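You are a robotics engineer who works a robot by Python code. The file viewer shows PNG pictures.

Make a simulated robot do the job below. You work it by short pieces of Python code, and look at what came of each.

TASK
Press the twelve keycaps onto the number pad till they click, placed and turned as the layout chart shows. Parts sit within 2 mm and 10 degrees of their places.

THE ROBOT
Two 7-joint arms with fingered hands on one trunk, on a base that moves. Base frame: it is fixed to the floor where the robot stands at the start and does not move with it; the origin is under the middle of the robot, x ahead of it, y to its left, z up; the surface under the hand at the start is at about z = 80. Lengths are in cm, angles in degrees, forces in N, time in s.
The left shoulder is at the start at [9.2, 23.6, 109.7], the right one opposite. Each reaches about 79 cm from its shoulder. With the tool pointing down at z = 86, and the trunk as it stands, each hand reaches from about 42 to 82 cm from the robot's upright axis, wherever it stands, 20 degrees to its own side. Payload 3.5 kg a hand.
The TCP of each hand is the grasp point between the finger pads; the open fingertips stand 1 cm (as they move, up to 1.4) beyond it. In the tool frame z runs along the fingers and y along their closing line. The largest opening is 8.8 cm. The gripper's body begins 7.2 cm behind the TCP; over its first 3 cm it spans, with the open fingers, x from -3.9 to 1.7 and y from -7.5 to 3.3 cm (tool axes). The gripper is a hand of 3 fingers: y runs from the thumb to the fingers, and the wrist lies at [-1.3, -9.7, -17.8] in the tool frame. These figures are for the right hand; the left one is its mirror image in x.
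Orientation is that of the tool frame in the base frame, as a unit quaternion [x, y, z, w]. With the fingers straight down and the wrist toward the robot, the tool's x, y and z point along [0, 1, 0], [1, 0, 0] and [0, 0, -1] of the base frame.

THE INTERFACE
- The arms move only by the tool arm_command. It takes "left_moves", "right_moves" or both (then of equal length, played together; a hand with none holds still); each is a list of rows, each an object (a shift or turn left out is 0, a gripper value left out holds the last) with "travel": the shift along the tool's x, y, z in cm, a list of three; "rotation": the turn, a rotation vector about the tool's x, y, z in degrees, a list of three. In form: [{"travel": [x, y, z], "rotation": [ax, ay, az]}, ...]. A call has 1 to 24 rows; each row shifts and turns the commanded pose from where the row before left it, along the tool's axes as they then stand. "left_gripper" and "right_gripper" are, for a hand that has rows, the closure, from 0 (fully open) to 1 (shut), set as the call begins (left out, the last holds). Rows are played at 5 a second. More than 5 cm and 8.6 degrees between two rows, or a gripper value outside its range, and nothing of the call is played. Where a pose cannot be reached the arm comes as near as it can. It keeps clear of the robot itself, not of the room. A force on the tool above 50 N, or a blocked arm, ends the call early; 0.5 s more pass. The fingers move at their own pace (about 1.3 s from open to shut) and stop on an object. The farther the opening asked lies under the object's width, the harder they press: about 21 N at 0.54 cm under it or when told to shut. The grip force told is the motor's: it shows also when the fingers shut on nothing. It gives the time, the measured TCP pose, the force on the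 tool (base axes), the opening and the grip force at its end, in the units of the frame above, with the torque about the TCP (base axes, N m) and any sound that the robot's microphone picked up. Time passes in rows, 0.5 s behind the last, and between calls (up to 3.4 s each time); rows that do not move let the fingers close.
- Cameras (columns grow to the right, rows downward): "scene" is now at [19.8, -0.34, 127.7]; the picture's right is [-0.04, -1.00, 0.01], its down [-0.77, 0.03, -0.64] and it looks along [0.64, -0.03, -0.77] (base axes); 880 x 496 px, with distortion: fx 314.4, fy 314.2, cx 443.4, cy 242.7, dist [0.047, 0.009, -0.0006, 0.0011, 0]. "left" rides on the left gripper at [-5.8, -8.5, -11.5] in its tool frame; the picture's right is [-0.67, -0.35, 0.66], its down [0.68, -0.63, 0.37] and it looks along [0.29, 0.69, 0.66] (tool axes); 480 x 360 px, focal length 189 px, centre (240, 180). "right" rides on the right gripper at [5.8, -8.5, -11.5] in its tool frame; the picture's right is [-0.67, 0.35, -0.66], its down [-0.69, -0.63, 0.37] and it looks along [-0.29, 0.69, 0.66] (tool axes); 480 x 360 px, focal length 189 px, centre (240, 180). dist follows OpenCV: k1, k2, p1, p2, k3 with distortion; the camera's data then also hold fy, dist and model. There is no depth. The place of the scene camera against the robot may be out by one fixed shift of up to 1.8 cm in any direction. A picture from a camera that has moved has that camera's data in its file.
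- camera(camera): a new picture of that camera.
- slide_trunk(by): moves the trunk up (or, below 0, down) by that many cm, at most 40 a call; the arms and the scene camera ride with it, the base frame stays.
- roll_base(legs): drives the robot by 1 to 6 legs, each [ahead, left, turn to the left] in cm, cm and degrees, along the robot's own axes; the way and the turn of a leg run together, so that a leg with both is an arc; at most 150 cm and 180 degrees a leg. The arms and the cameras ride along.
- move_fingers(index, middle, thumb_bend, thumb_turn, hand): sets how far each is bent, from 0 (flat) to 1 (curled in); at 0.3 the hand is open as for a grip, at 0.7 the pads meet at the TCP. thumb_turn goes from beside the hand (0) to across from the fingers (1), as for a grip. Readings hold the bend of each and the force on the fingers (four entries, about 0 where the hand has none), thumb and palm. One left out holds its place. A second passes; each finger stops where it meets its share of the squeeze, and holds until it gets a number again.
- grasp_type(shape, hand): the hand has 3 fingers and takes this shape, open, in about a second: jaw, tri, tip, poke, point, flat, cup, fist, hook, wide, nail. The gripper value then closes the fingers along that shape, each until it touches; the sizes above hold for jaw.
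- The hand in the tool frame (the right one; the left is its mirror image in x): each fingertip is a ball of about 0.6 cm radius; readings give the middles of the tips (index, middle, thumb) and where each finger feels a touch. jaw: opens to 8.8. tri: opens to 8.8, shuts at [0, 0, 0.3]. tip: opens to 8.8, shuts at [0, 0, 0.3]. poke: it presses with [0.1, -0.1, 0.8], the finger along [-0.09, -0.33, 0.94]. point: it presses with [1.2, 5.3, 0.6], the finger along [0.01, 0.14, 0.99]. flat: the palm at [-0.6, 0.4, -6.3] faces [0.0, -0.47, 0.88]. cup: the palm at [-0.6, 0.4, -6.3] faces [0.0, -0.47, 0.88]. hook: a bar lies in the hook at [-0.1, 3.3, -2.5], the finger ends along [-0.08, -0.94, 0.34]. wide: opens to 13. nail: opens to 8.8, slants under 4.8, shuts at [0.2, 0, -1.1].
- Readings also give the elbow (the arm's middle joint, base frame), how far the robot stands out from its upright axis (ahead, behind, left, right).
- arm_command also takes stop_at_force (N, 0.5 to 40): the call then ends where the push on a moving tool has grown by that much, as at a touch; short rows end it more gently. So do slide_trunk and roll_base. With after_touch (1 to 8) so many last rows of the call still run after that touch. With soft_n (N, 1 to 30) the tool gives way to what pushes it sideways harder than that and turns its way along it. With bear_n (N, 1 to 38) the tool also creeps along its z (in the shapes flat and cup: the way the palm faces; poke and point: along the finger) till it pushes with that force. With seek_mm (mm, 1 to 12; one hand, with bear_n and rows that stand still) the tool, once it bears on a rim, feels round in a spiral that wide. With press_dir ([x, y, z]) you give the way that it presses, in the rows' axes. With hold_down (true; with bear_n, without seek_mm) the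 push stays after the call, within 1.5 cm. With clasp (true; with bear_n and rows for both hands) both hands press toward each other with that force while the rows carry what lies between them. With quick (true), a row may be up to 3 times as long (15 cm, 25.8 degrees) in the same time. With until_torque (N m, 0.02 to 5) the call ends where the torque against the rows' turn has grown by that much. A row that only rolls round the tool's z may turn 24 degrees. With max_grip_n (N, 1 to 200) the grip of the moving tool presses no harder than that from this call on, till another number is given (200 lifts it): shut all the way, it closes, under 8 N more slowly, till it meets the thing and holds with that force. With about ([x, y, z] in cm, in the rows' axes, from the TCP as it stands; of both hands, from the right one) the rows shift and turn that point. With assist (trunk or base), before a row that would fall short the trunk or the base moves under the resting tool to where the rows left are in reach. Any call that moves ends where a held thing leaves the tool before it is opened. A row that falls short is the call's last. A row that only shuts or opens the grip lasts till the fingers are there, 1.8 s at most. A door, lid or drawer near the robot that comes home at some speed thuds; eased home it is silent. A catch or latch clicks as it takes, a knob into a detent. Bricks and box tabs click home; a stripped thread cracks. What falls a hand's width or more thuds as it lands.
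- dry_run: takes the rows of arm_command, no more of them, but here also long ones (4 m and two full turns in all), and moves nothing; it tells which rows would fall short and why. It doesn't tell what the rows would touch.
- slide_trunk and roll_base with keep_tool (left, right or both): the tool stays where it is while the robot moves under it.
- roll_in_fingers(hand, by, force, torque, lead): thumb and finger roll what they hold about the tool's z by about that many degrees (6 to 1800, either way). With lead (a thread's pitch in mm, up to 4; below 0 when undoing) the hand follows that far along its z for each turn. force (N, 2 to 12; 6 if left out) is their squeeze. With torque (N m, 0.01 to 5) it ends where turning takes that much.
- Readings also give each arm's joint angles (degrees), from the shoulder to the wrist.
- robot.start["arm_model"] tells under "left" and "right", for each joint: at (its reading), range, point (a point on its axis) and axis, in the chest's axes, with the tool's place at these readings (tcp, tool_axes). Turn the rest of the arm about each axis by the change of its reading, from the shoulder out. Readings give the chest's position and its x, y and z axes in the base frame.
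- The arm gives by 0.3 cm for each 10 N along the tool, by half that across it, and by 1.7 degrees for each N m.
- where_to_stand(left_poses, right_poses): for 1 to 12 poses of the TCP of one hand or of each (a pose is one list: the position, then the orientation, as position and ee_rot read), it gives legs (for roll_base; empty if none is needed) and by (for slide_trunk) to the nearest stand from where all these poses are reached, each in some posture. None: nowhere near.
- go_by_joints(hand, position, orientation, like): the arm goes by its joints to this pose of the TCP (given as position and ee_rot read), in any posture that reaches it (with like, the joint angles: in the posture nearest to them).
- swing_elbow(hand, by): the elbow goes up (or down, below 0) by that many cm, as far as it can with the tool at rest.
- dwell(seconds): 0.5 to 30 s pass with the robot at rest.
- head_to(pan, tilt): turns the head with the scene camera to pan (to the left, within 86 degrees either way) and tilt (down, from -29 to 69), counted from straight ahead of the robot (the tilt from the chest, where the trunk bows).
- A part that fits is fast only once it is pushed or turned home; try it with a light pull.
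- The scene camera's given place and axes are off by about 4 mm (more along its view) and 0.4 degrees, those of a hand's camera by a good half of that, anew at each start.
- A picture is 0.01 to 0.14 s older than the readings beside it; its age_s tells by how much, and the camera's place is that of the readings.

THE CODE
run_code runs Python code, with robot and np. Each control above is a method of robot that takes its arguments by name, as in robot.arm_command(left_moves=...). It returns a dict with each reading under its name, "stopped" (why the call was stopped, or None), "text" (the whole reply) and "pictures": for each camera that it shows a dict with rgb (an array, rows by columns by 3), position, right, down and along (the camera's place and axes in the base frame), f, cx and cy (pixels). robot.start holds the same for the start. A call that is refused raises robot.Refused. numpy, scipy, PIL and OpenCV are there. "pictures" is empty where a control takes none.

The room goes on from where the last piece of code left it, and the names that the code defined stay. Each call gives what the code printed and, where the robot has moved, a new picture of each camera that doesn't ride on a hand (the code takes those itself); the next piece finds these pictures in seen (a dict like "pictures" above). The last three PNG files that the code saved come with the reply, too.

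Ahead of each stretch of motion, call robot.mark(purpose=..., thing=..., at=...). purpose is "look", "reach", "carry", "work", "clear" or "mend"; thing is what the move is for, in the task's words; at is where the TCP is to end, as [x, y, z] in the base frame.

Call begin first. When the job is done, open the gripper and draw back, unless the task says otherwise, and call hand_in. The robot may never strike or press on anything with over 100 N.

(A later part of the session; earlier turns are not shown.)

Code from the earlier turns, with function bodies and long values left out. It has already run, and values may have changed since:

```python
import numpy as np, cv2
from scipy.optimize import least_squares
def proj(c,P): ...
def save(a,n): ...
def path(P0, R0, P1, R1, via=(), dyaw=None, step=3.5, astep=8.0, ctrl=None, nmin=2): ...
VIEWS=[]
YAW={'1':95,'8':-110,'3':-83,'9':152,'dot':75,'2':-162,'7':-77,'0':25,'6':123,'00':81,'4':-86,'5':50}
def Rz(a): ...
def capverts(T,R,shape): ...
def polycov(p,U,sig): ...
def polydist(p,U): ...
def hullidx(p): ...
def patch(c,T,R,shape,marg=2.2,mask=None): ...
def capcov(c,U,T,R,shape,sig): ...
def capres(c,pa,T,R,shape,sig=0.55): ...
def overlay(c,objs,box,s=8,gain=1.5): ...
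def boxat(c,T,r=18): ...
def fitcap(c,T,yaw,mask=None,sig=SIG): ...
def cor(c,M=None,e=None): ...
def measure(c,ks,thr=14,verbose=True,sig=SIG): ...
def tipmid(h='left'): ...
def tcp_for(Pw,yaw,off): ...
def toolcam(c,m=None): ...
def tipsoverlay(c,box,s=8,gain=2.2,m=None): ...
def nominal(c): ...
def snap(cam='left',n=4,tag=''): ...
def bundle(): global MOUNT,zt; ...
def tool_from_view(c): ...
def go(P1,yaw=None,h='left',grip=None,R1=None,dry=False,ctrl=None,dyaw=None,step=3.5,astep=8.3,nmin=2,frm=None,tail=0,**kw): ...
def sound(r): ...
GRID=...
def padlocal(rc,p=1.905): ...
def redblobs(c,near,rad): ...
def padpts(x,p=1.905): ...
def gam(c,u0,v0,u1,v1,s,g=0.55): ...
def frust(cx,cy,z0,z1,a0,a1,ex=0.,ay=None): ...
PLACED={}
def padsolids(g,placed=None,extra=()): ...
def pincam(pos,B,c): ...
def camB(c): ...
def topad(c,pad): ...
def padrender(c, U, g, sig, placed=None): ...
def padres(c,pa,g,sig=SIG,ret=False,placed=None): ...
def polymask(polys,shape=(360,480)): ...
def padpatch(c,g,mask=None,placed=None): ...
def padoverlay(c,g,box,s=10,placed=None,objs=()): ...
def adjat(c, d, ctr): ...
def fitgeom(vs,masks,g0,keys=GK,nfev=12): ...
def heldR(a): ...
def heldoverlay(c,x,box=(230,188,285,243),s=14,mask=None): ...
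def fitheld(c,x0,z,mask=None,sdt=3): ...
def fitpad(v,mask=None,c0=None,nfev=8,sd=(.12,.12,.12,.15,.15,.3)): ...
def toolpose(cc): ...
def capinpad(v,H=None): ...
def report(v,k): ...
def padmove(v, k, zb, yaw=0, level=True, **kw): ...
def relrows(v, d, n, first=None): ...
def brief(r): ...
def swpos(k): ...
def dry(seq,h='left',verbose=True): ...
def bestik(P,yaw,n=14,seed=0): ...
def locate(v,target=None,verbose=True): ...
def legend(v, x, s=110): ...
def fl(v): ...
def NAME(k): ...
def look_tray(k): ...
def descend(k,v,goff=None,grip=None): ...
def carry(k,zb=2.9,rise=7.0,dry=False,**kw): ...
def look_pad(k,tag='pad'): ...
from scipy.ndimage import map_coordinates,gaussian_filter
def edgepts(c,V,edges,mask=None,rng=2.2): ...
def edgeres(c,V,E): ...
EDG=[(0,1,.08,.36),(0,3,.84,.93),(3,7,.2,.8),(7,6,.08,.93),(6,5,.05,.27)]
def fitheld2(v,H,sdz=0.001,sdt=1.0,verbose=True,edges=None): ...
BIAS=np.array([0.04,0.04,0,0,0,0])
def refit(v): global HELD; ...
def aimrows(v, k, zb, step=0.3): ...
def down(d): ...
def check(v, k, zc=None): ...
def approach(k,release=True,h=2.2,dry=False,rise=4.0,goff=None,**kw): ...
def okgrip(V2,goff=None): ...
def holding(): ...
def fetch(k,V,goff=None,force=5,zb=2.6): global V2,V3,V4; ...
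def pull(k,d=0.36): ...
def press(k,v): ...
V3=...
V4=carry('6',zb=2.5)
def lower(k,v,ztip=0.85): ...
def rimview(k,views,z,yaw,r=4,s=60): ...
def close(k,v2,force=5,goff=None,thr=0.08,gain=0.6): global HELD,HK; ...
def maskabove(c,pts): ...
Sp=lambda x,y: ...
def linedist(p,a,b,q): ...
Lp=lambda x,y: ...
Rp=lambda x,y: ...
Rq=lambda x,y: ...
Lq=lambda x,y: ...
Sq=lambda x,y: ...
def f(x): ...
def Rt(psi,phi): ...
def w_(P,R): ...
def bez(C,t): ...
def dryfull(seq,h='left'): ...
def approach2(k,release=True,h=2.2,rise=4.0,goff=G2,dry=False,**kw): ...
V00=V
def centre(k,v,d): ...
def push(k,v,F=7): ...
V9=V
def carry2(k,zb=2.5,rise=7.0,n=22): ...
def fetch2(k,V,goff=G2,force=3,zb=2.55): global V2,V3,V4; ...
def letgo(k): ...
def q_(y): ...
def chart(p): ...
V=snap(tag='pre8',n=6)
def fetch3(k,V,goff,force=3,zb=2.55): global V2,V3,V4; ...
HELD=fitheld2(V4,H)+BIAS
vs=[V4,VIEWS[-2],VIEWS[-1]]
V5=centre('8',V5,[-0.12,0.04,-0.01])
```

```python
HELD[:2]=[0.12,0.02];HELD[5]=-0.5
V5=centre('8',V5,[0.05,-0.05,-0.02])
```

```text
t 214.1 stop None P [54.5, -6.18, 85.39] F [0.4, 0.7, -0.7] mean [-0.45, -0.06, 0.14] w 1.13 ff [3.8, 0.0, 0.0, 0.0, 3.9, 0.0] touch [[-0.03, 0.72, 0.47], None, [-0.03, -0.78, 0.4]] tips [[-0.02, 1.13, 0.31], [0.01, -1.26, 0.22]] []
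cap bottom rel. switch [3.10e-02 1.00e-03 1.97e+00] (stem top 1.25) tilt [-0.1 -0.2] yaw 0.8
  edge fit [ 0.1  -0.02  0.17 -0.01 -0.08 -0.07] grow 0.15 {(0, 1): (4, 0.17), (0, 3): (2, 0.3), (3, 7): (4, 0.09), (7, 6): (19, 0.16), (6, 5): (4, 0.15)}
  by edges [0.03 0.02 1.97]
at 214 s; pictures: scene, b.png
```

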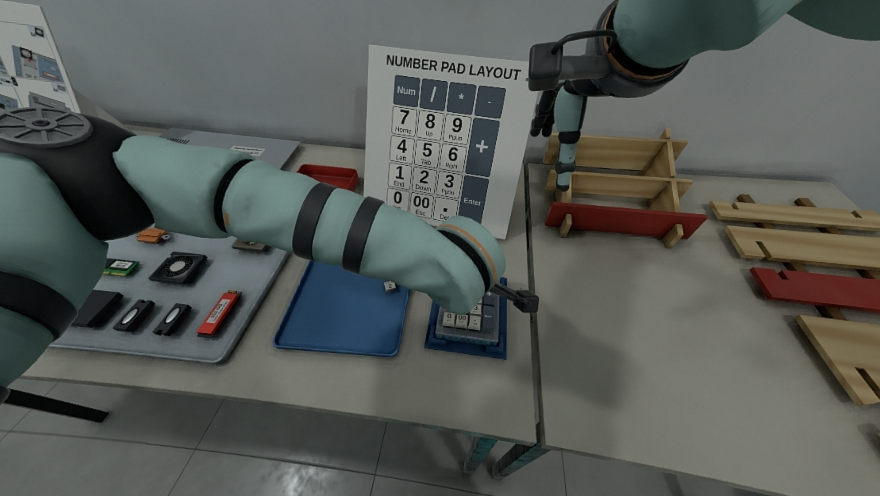

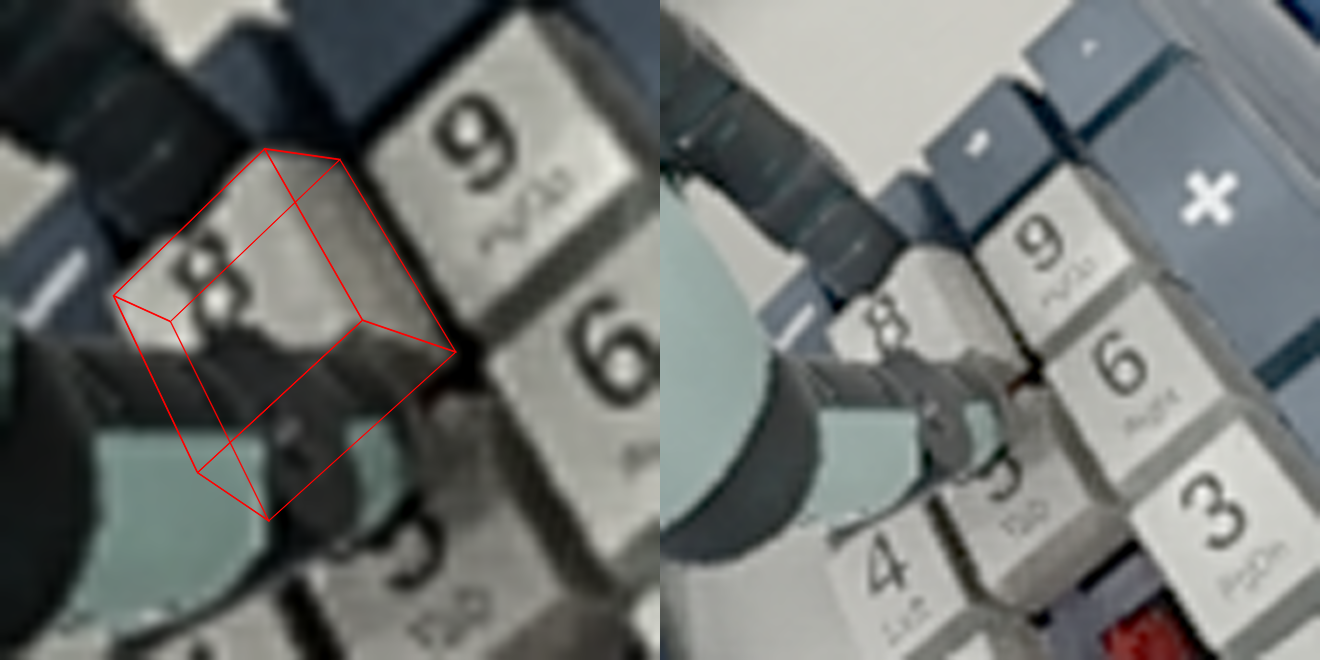

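```python
V6=letgo('8')
```

```text
t 216.1 stop None P [54.45, -6.23, 85.94] F [1.0, 0.5, -0.2] mean None w 1.92 ff [0.0, 0.0, 0.1, 0.0, 0.1, 0.0] touch None tips [[0.01, 1.7, 0.46], [-0.02, -1.72, 0.29]] []
tool rel. switch [-0.06 -0.14  3.5 ]
  edge fit [ 0.12  0.04  1.44  0.11 -0.14 -1.98] grow 0.07 {(0, 1): (5, -0.26), (0, 3): (2, 0.14), (3, 7): (3, -0.26), (7, 6): (13, 0.19), (6, 5): (3, -0.26)}
  seated? cap top vs its place [0.02 0.02 0.  ] z in tool 1.44
at 216 s; pictures: scene, b.png
```

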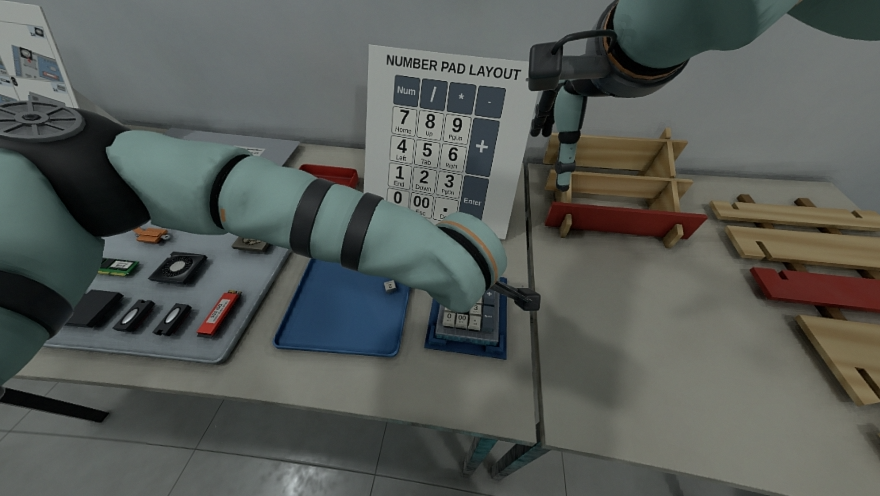

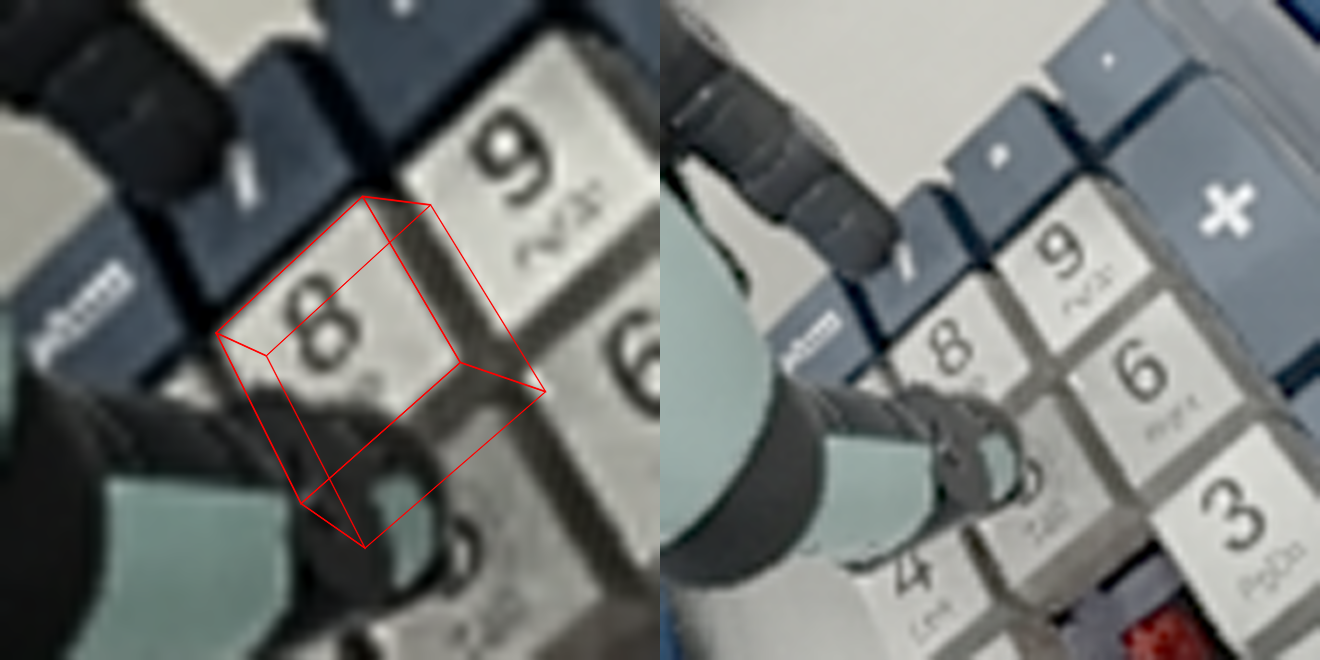

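```python
V7=push('8',V6)
print(np.round(rimview('2',[V00,V],80.44+0.7,YAW['2'],r=4,s=70).shape));save(rimview('2',[V9,V],80.44+0.7,YAW['2'],r=4,s=70),'a.png')
```

```text
t 218.6 stop stopped in row 10 (left hand): the force on the tool changed by as much as was asked; the commanded pose now lies on the row's line, as far along as the tool got P [54.67, -6.14, 85.38] F [1.4, -0.8, 2.9] mean None w 0.0 ff [0.1, 0.1, 0.0, 0.1, 0.1, 0.1] touch None tips [[-0.16, 0.16, 0.34], [0.12, -0.59, 0.28]] ['heard: snap']
tool rel. switch [ 0.08 -0.05  2.97]
  edge fit [ 0.04 -0.12  1.01  0.04 -0.05 -0.67] grow 0.06 {(0, 1): (2, -0.14), (0, 3): (2, 0.07), (3, 7): (2, -0.05), (7, 6): (5, 0.05), (6, 5): (1, -0.29)}
  seated? cap top vs its place [0.   0.03 0.  ] z in tool 1.01
[ 560 1120    3]
at 220 s; pictures: scene, b.png, a.png
```

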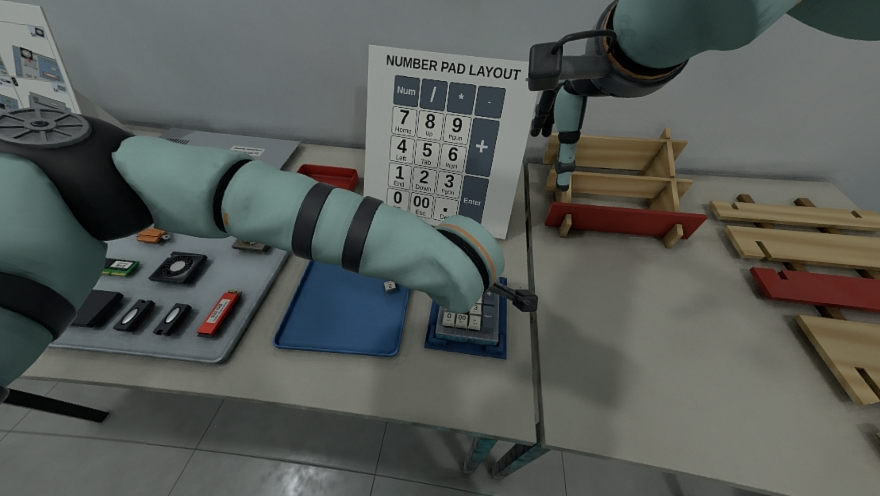

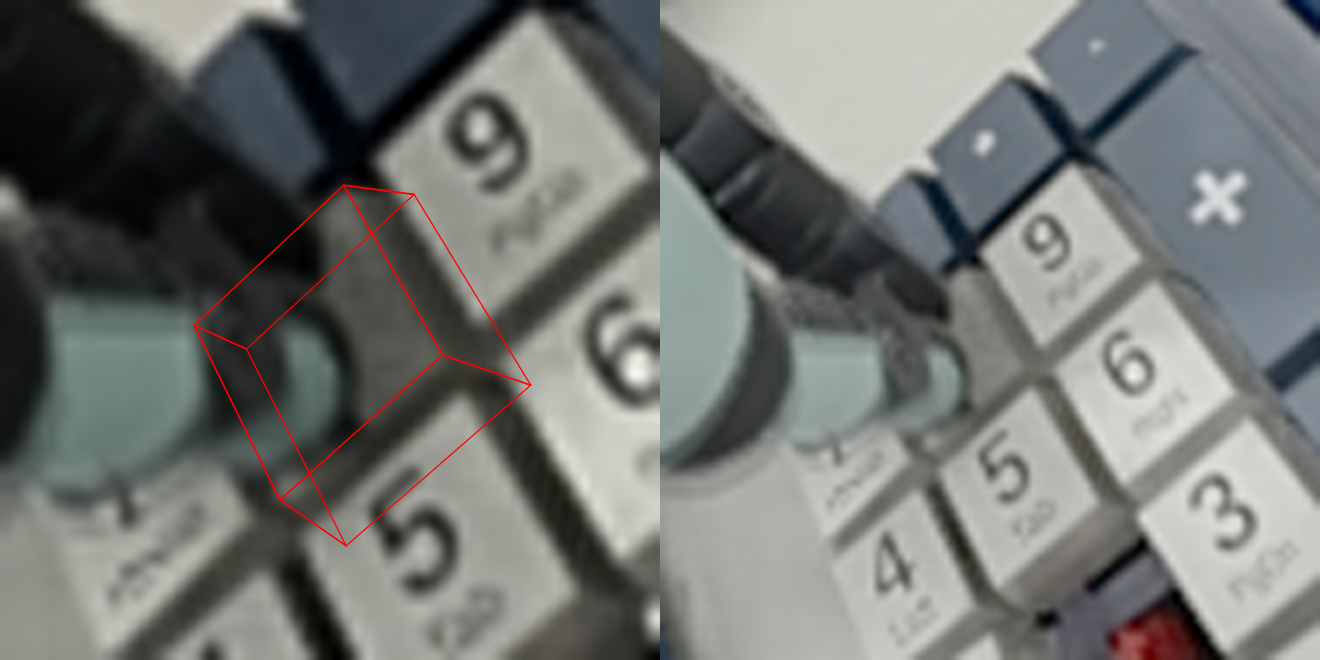

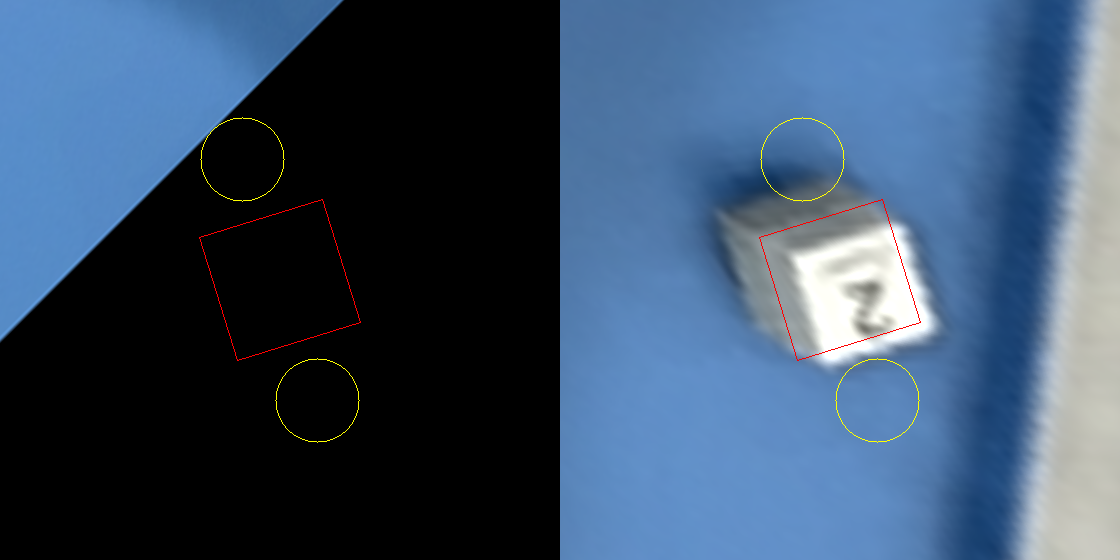

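```python
PLACED['8']=1
V=approach2('2',release=False,goff=np.array([-0.03,0,0.2]))
if V is not None:
    c2,d,e=fitpad(V,sd=(.2,.2,.1,.1,.1,.15));print('pad says camera shift',d.round(2),round(e,2))
```

```text
24 6.653740010384364 every row is in reach
t 227.2 stop None P [57.05, 6.26, 83.96] F [-0.2, -0.1, 0.4] mean None w 1.98 ff [0.0, 0.0, 0.1, 0.1, 0.1, 0.0] touch None tips [[-0.01, 1.69, 0.42], [0.04, -1.86, 0.3]] []
[47.08, 29.06, 105.12] [87.9, 32.8, -72.4, 68.1, 158.2, -119.7, -69.0]
  used [] e [0. 0. 0. 0. 0. 0.] rms 0.0
  target 2 shift [ 0.01  0.03 -1.05] res 6.7
  cap in tool [-0.09  0.06  2.45] yaw err 0.9
pad says camera shift [ 0. -0.  0. -0. -0.  0.] 0.15
at 227 s; pictures: scene, a.png, b.png
```

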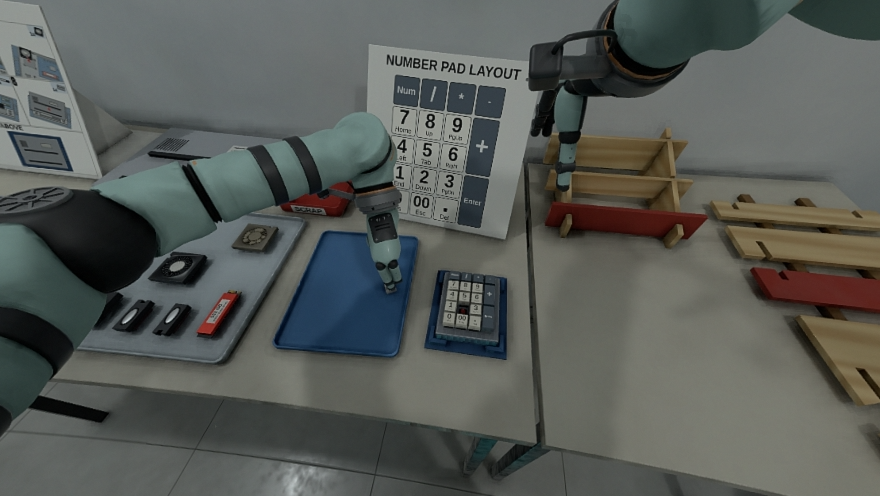

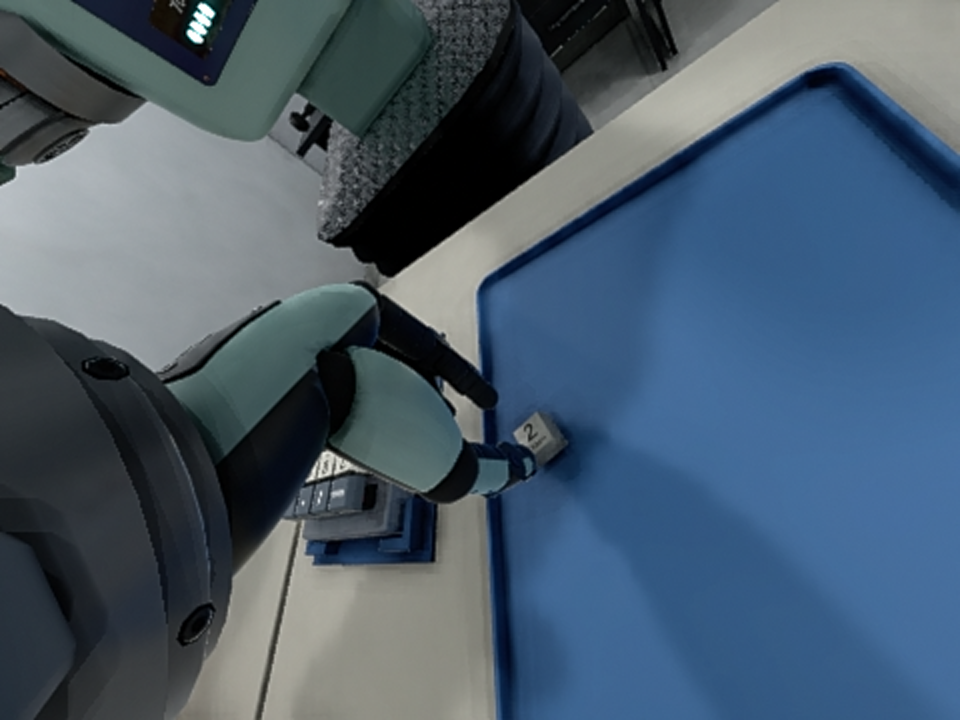

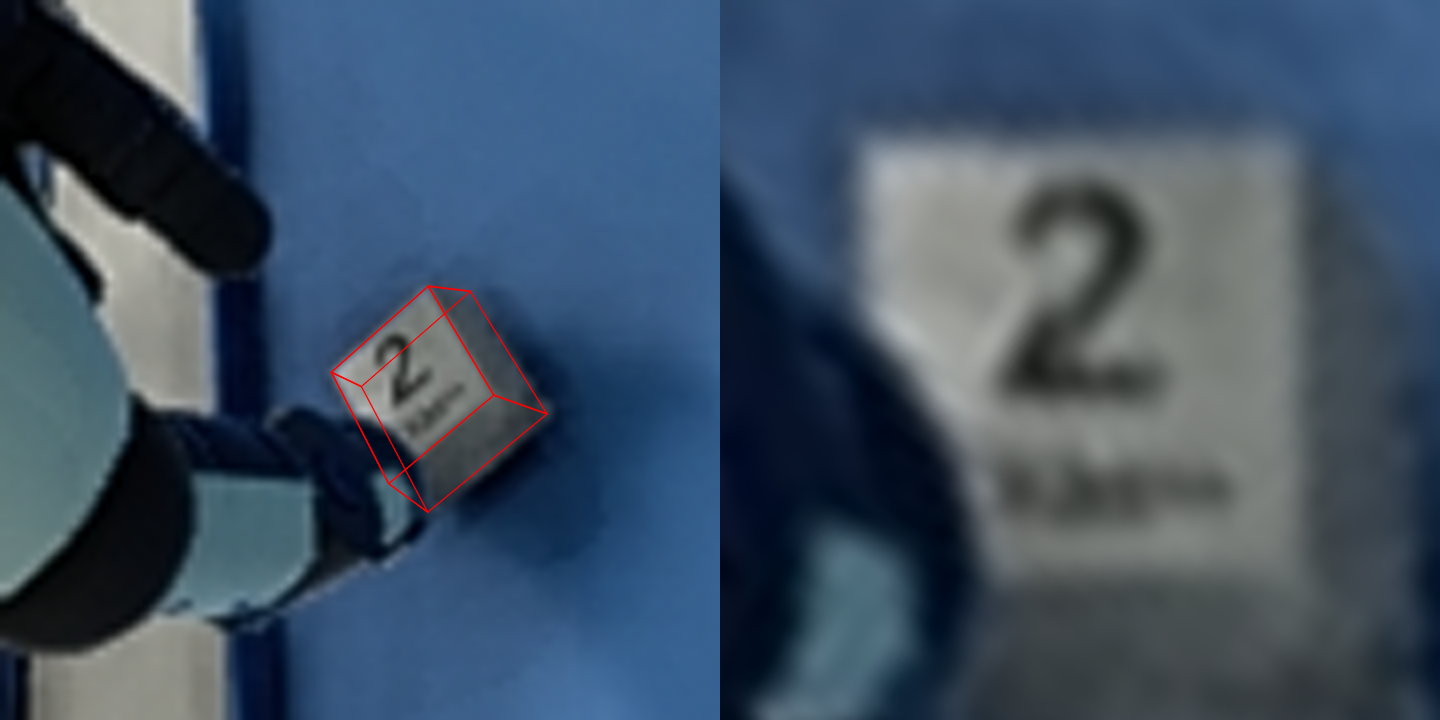

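```python
fetch3('2',V,np.array([-0.04,0,0.18]))
```

```text
t 228.7 stop None P [56.81, 6.14, 81.62] F [-0.5, 0.6, 0.0] mean None w 1.98 ff [0.0, 0.0, 0.1, 0.1, 0.0, 0.0] touch None tips [[-0.01, 1.69, 0.42], [0.04, -1.86, 0.3]] []
  used [] e [0. 0. 0. 0. 0. 0.] rms 0.0
  target 2 shift [0.   0.02 0.46] res 5.2
  cap in tool [-0.1  -0.19  0.15] yaw err -0.5 tilt [0.2 0. ]
t 229.8 stop None P [56.81, 6.15, 81.65] F [0.3, 0.8, 1.7] mean [-0.25, -0.1, 0.25] w 0.86 ff [4.4, 0.0, 0.1, 0.1, 4.4, 0.1] touch [[-0.04, 0.69, 0.54], None, [-0.01, -0.94, 0.43]] tips [[-0.05, 1.14, 0.41], [0.02, -1.41, 0.32]] []
  used [] e [0. 0. 0. 0. 0. 0.] rms 0.0
  z in tool 0.18 expected 0.15
  edge fit [-0.16 -0.08  0.15 -0.11  0.07  0.26] grow 0.13 {(0, 1): (2, 0.01), (0, 3): (2, 0.08), (3, 7): (4, 0.17), (7, 6): (20, 0.07), (6, 5): (3, 0.28)}
24 every row is in reach
t 234.9 stop None P [50.83, -5.56, 85.87] F [-0.4, -0.1, -0.3] mean None w 0.87 ff [4.3, 0.0, 0.1, 0.1, 4.3, 0.0] touch [[-0.1, 0.71, 0.41], None, [-0.01, -1.01, 0.35]] tips [[0.0, 1.0, 0.38], [0.02, -1.41, 0.32]] []
  pad fit [-0.014 -0.005 -0.031  0.071  0.136 -0.201] 0.26
cap bottom rel. switch [ 0.101 -0.093  2.406] (stem top 1.25) tilt [ 0.3 -0.2] yaw -0.5
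  edge fit [-0.16 -0.22  0.15 -0.16 -0.09  0.32] grow 0.30 {(0, 1): (3, 0.59), (0, 3): (2, 1.2), (3, 7): (3, 0.25), (7, 6): (19, 0.31), (6, 5): (5, 0.39)}
cap bottom rel. switch [-0.037 -0.098  2.407] (stem top 1.25) tilt [ 0.3 -0.2] yaw -0.6
at 235 s; pictures: scene, c.png, a.png, b.png
```

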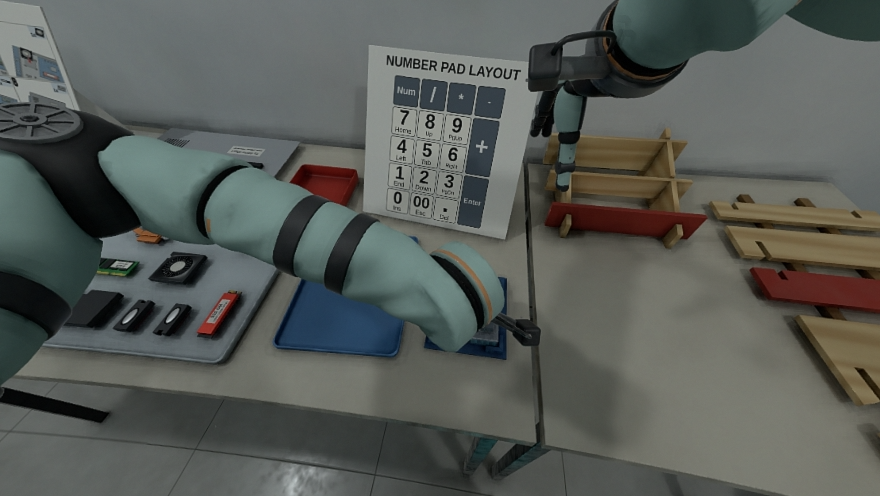

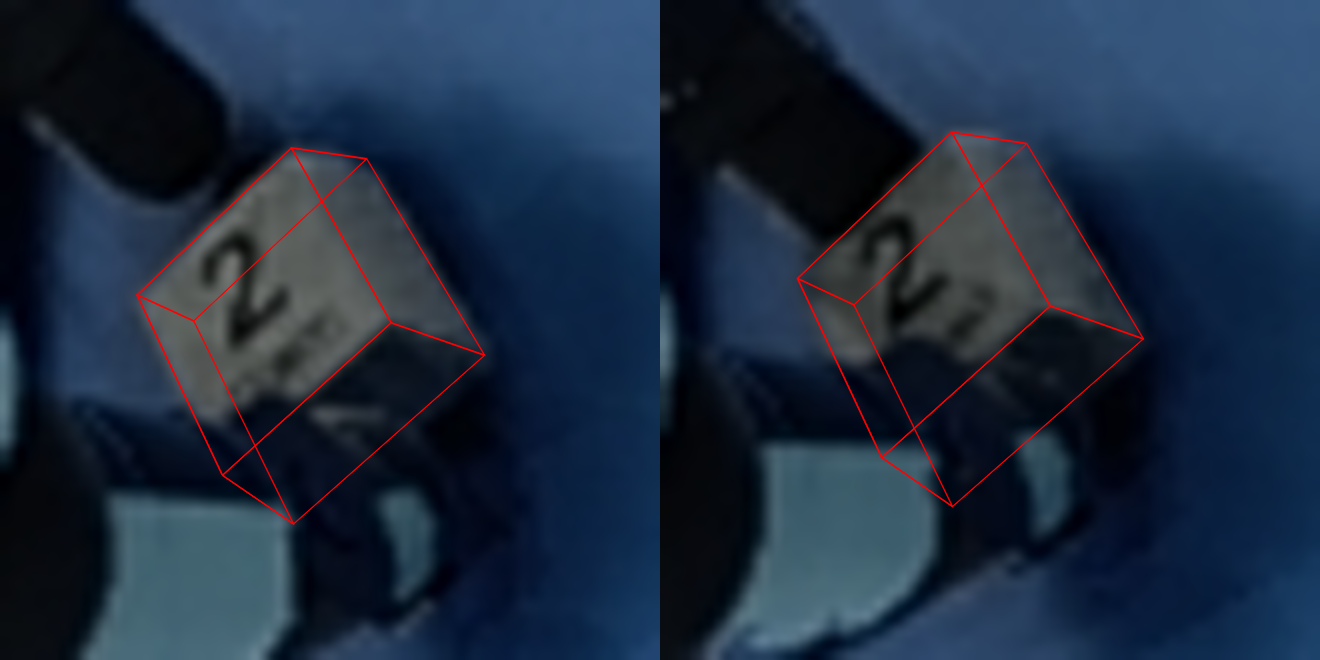

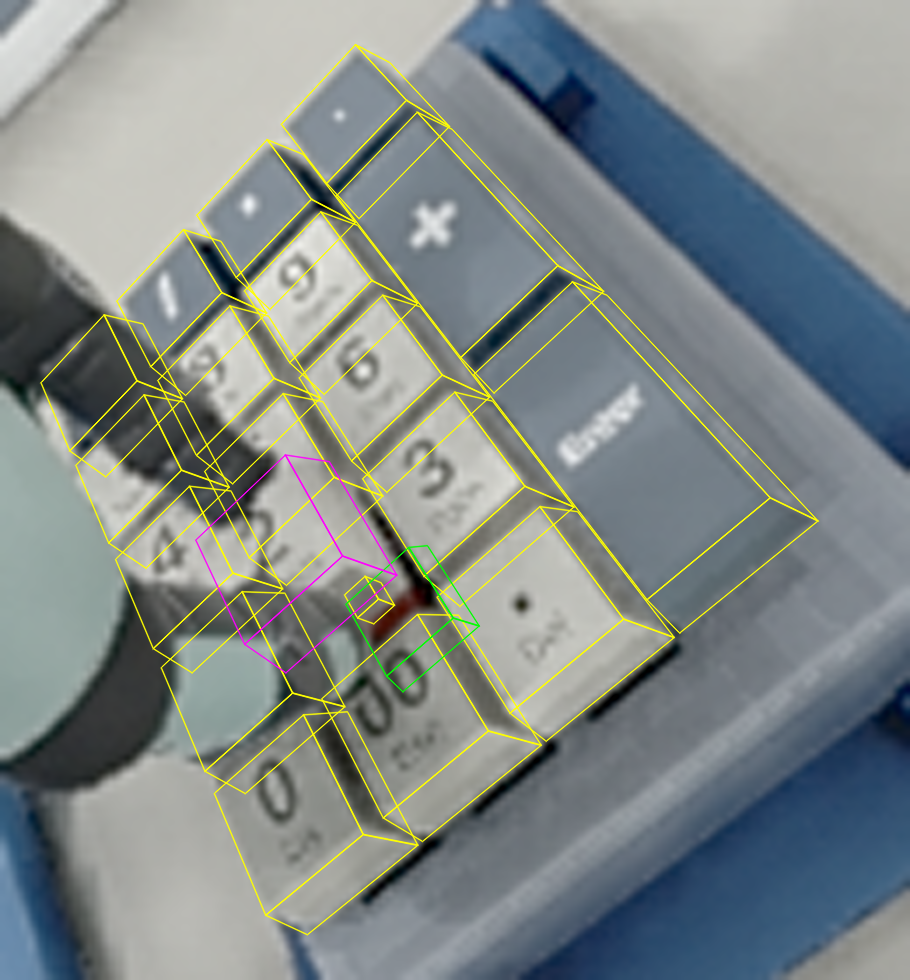

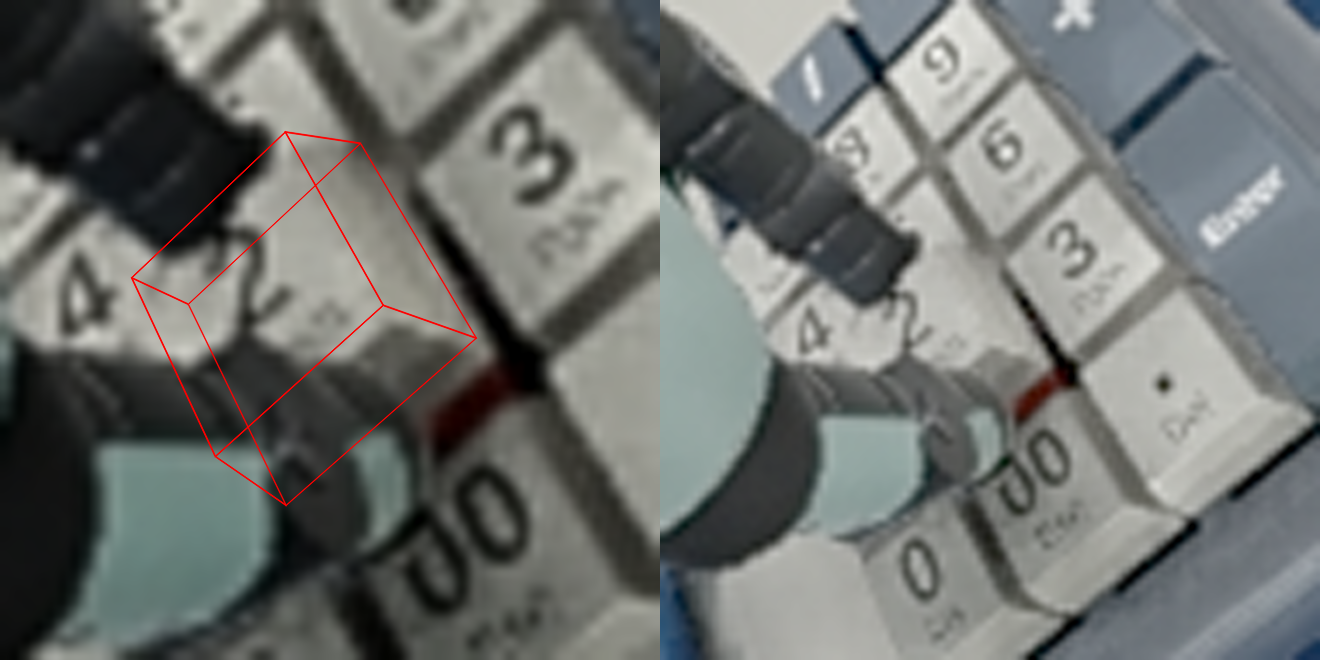

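```python
def glyph(va,vb,box=(248,206,256,216)):
    u0,v0,u1,v1=box
    def g(v):return np.log(v['rgb'].mean(2)+5)
    A=gaussian_filter(g(va),0.5);B=gaussian_filter(g(vb),0.5);Y,X=np.mgrid[v0:v1,u0:u1].astype(float)
    a=A[v0:v1,u0:u1].ravel()
    def f(d):
        b=map_coordinates(B,[Y.ravel()+d[1],X.ravel()+d[0]],order=3);M=np.c_[b,np.ones_like(b),X.ravel()-u0,Y.ravel()-v0]
        return M@np.linalg.lstsq(M,a,rcond=None)[0]-a
    best=min((least_squares(f,d0,loss='soft_l1',f_scale=0.1) for d0 in ([0,0],[1,1],[0,1],[1,0])),key=lambda s:s.cost);return best.x,np.std(best.fun)
d,e=glyph(V3,V4,(247,206,254,214));print(d,e)
save(np.hstack([gam(v,232,192,278,238,14,0.6) for v in (V3,V4)]),'a.png')
tc=toolcam(V4);p0=np.array([-0.12,-0.04,0.15]);J=np.array([(proj(tc,p0+e_*0.01)[0]-proj(tc,p0)[0])/0.01 for e_ in np.eye(3)]).T;print(J.round(1),np.linalg.solve(J[:,:2],d))
```

```text
[1. 1.] 0.24479206983885748
[[-8.4 -4.8  7.6]
 [ 7.8 -9.2  3.1]] [-0.03844136 -0.14178285]
at 235 s; pictures: a.png
```

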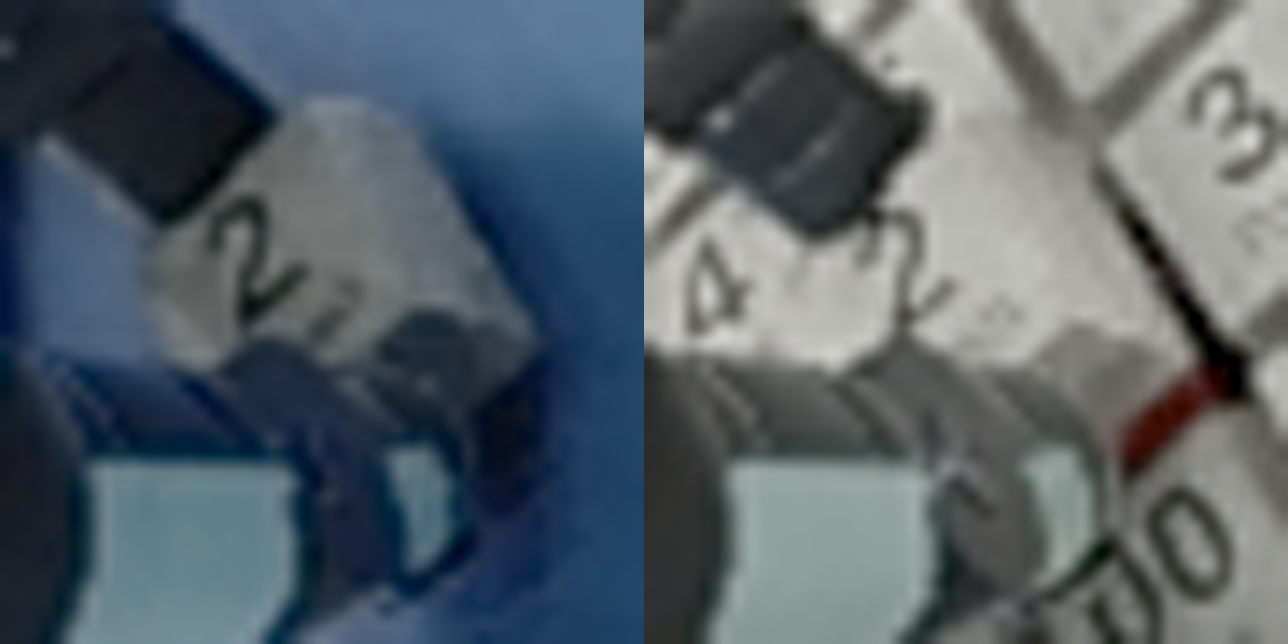

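```python
HELD[:]=[-0.13,-0.125,0.19,0,0,0.3];report(V4,'2')
V5=lower('2',V4,0.99)
```

```text
cap bottom rel. switch [ 0.019 -0.106  2.369] (stem top 1.25) tilt [ 0.3 -0.2] yaw -0.6
  move [-0.03  0.11 -0.44] [-0.2 -0.3  0.6]
t 236.0 stop None P [50.91, -5.28, 85.48] F [-0.3, 0.6, 0.2] mean [0.21, 0.0, -0.17] w 0.87 ff [4.3, 0.1, 0.1, 0.1, 4.4, 0.0] touch [[-0.04, 0.77, 0.48], None, [0.04, -0.94, 0.44]] tips [[0.0, 1.0, 0.38], [0.02, -1.41, 0.32]] []
  pad fit [-0.01 -0.06  0.03  0.15  0.27 -0.29] 0.26
cap bottom rel. switch [-0.051  0.075  1.997] (stem top 1.25) tilt [-0.1 -0.1] yaw -0.1
  edge fit [-0.15 -0.18  0.19  0.24 -0.02  0.3 ] grow 0.15 {(0, 1): (4, 0.25), (0, 3): (2, 0.12), (3, 7): (2, -0.27), (7, 6): (20, 0.19), (6, 5): (3, -0.09)}
  by edges [-0.07  0.09  2.  ]
at 236 s; pictures: scene, b.png
```

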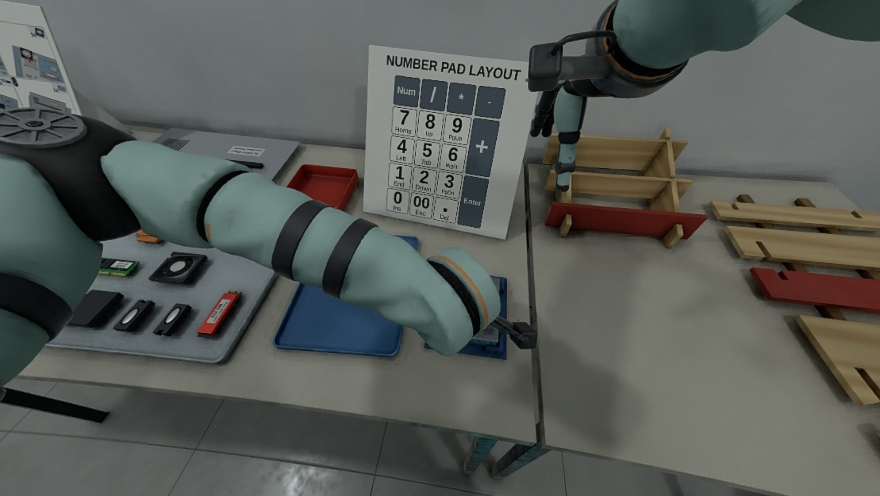

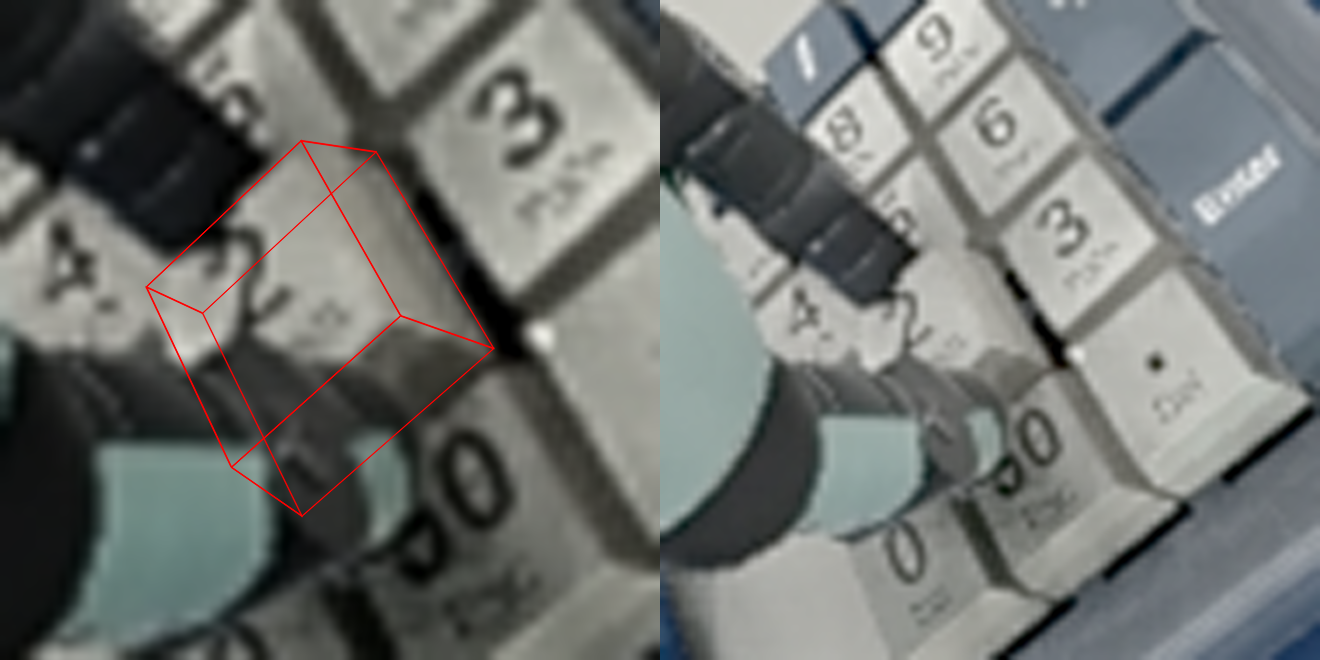

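```python
HELD[:2]=[-0.12,-0.13]
V5=centre('2',V5,[0.05,-0.065,-0.03])
```

```text
t 236.8 stop None P [50.9, -5.29, 85.53] F [-0.2, 0.3, 0.8] mean [-0.24, 0.43, 0.67] w 0.86 ff [4.9, 0.0, 0.0, 0.0, 4.5, 0.1] touch [[-0.08, 0.72, 0.54], None, [-0.04, -1.03, 0.42]] tips [[0.0, 1.0, 0.38], [0.02, -1.41, 0.32]] []
cap bottom rel. switch [0.059 0.032 1.945] (stem top 1.25) tilt [-0.1  0.1] yaw -0.1
  edge fit [-0.15 -0.2   0.19 -0.01  0.03  0.62] grow 0.15 {(0, 1): (4, 0.15), (0, 3): (2, 0.14), (3, 7): (2, 0.39), (7, 6): (20, 0.16), (6, 5): (5, 0.15)}
  by edges [0.03 0.04 1.95]
at 237 s; pictures: scene, b.png
```

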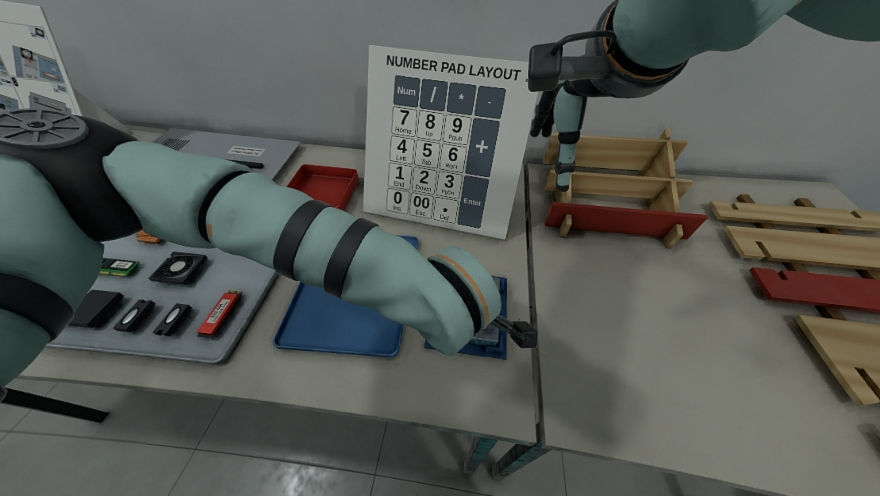

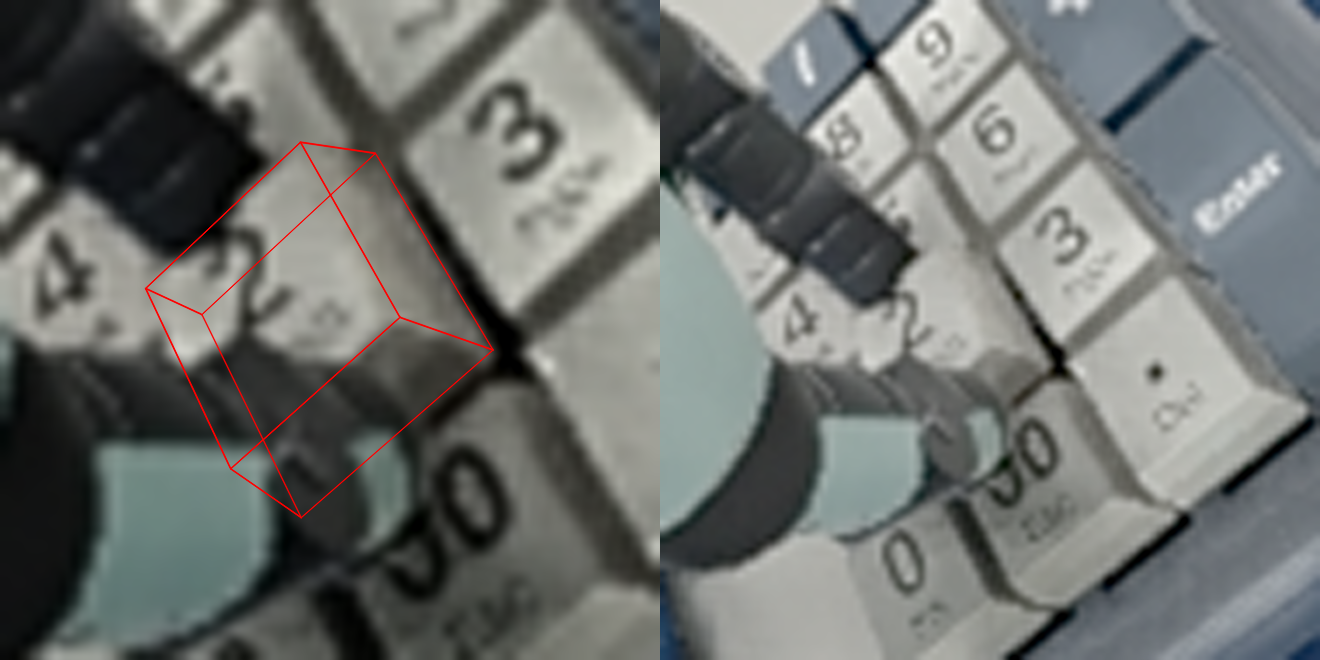

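```python
V6=letgo('2')
```

```text
t 239.2 stop None P [50.92, -5.25, 85.98] F [0.2, 0.5, -0.2] mean None w 2.05 ff [0.1, 0.0, 0.0, 0.0, 0.1, 0.1] touch None tips [[0.02, 1.57, 0.3], [-0.05, -1.74, 0.24]] []
tool rel. switch [0.24 0.15 3.5 ]
  edge fit [-0.21 -0.27  1.44 -0.   -0.13 -0.25] grow 0.12 {(0, 1): (5, 0.04), (0, 3): (2, 0.28), (3, 7): (1, -1.56), (7, 6): (10, 0.13), (6, 5): (2, 0.25)}
  seated? cap top vs its place [ 0.02 -0.02  0.  ] z in tool 1.44
at 239 s; pictures: scene, b.png
```

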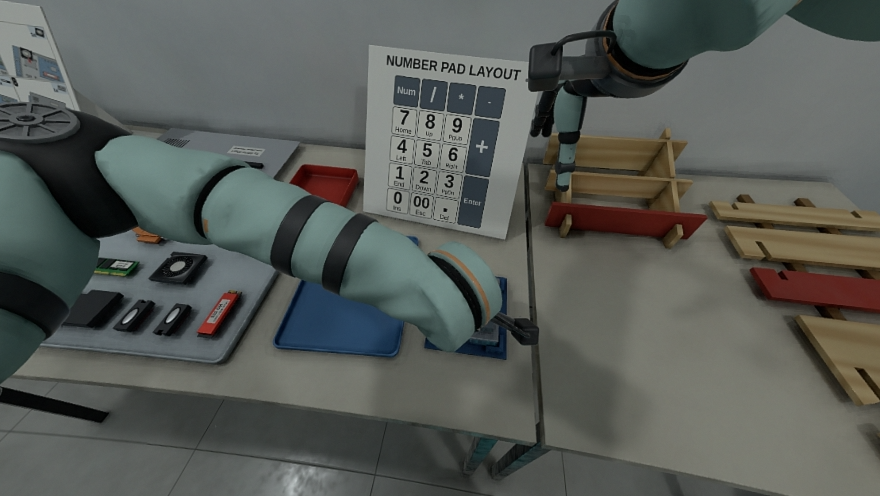

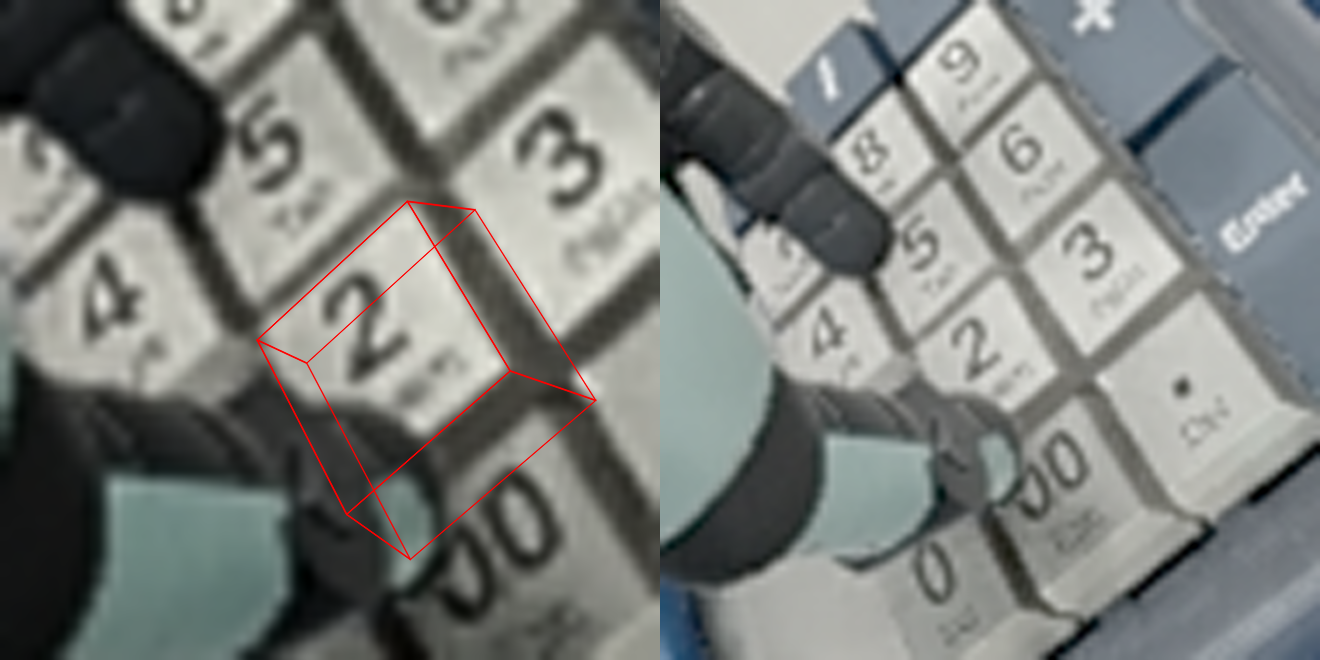

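```python
V7=push('2',V6)
```

```text
t 241.6 stop stopped in row 9 (left hand): the force on the tool changed by as much as was asked; the commanded pose now lies on the row's line, as far along as the tool got P [50.78, -5.54, 85.21] F [0.0, -0.5, 0.6] mean None w 0.03 ff [0.0, 0.0, 0.0, 0.1, 0.0, 0.0] touch None tips [[-0.64, -0.42, 0.12], [0.16, 0.49, -0.09]] ['heard: snap']
tool rel. switch [ 0.01 -0.06  2.8 ]
  edge fit [ 0.04 -0.16  0.84  0.13  0.02 -0.19] grow 0.02 {(0, 1): (3, -0.1), (0, 3): (0, 0.0), (3, 7): (3, -0.5), (7, 6): (2, -0.01), (6, 5): (2, -0.3)}
  seated? cap top vs its place [-0.11  0.02 -0.  ] z in tool 0.84
at 242 s; pictures: scene, b.png
```

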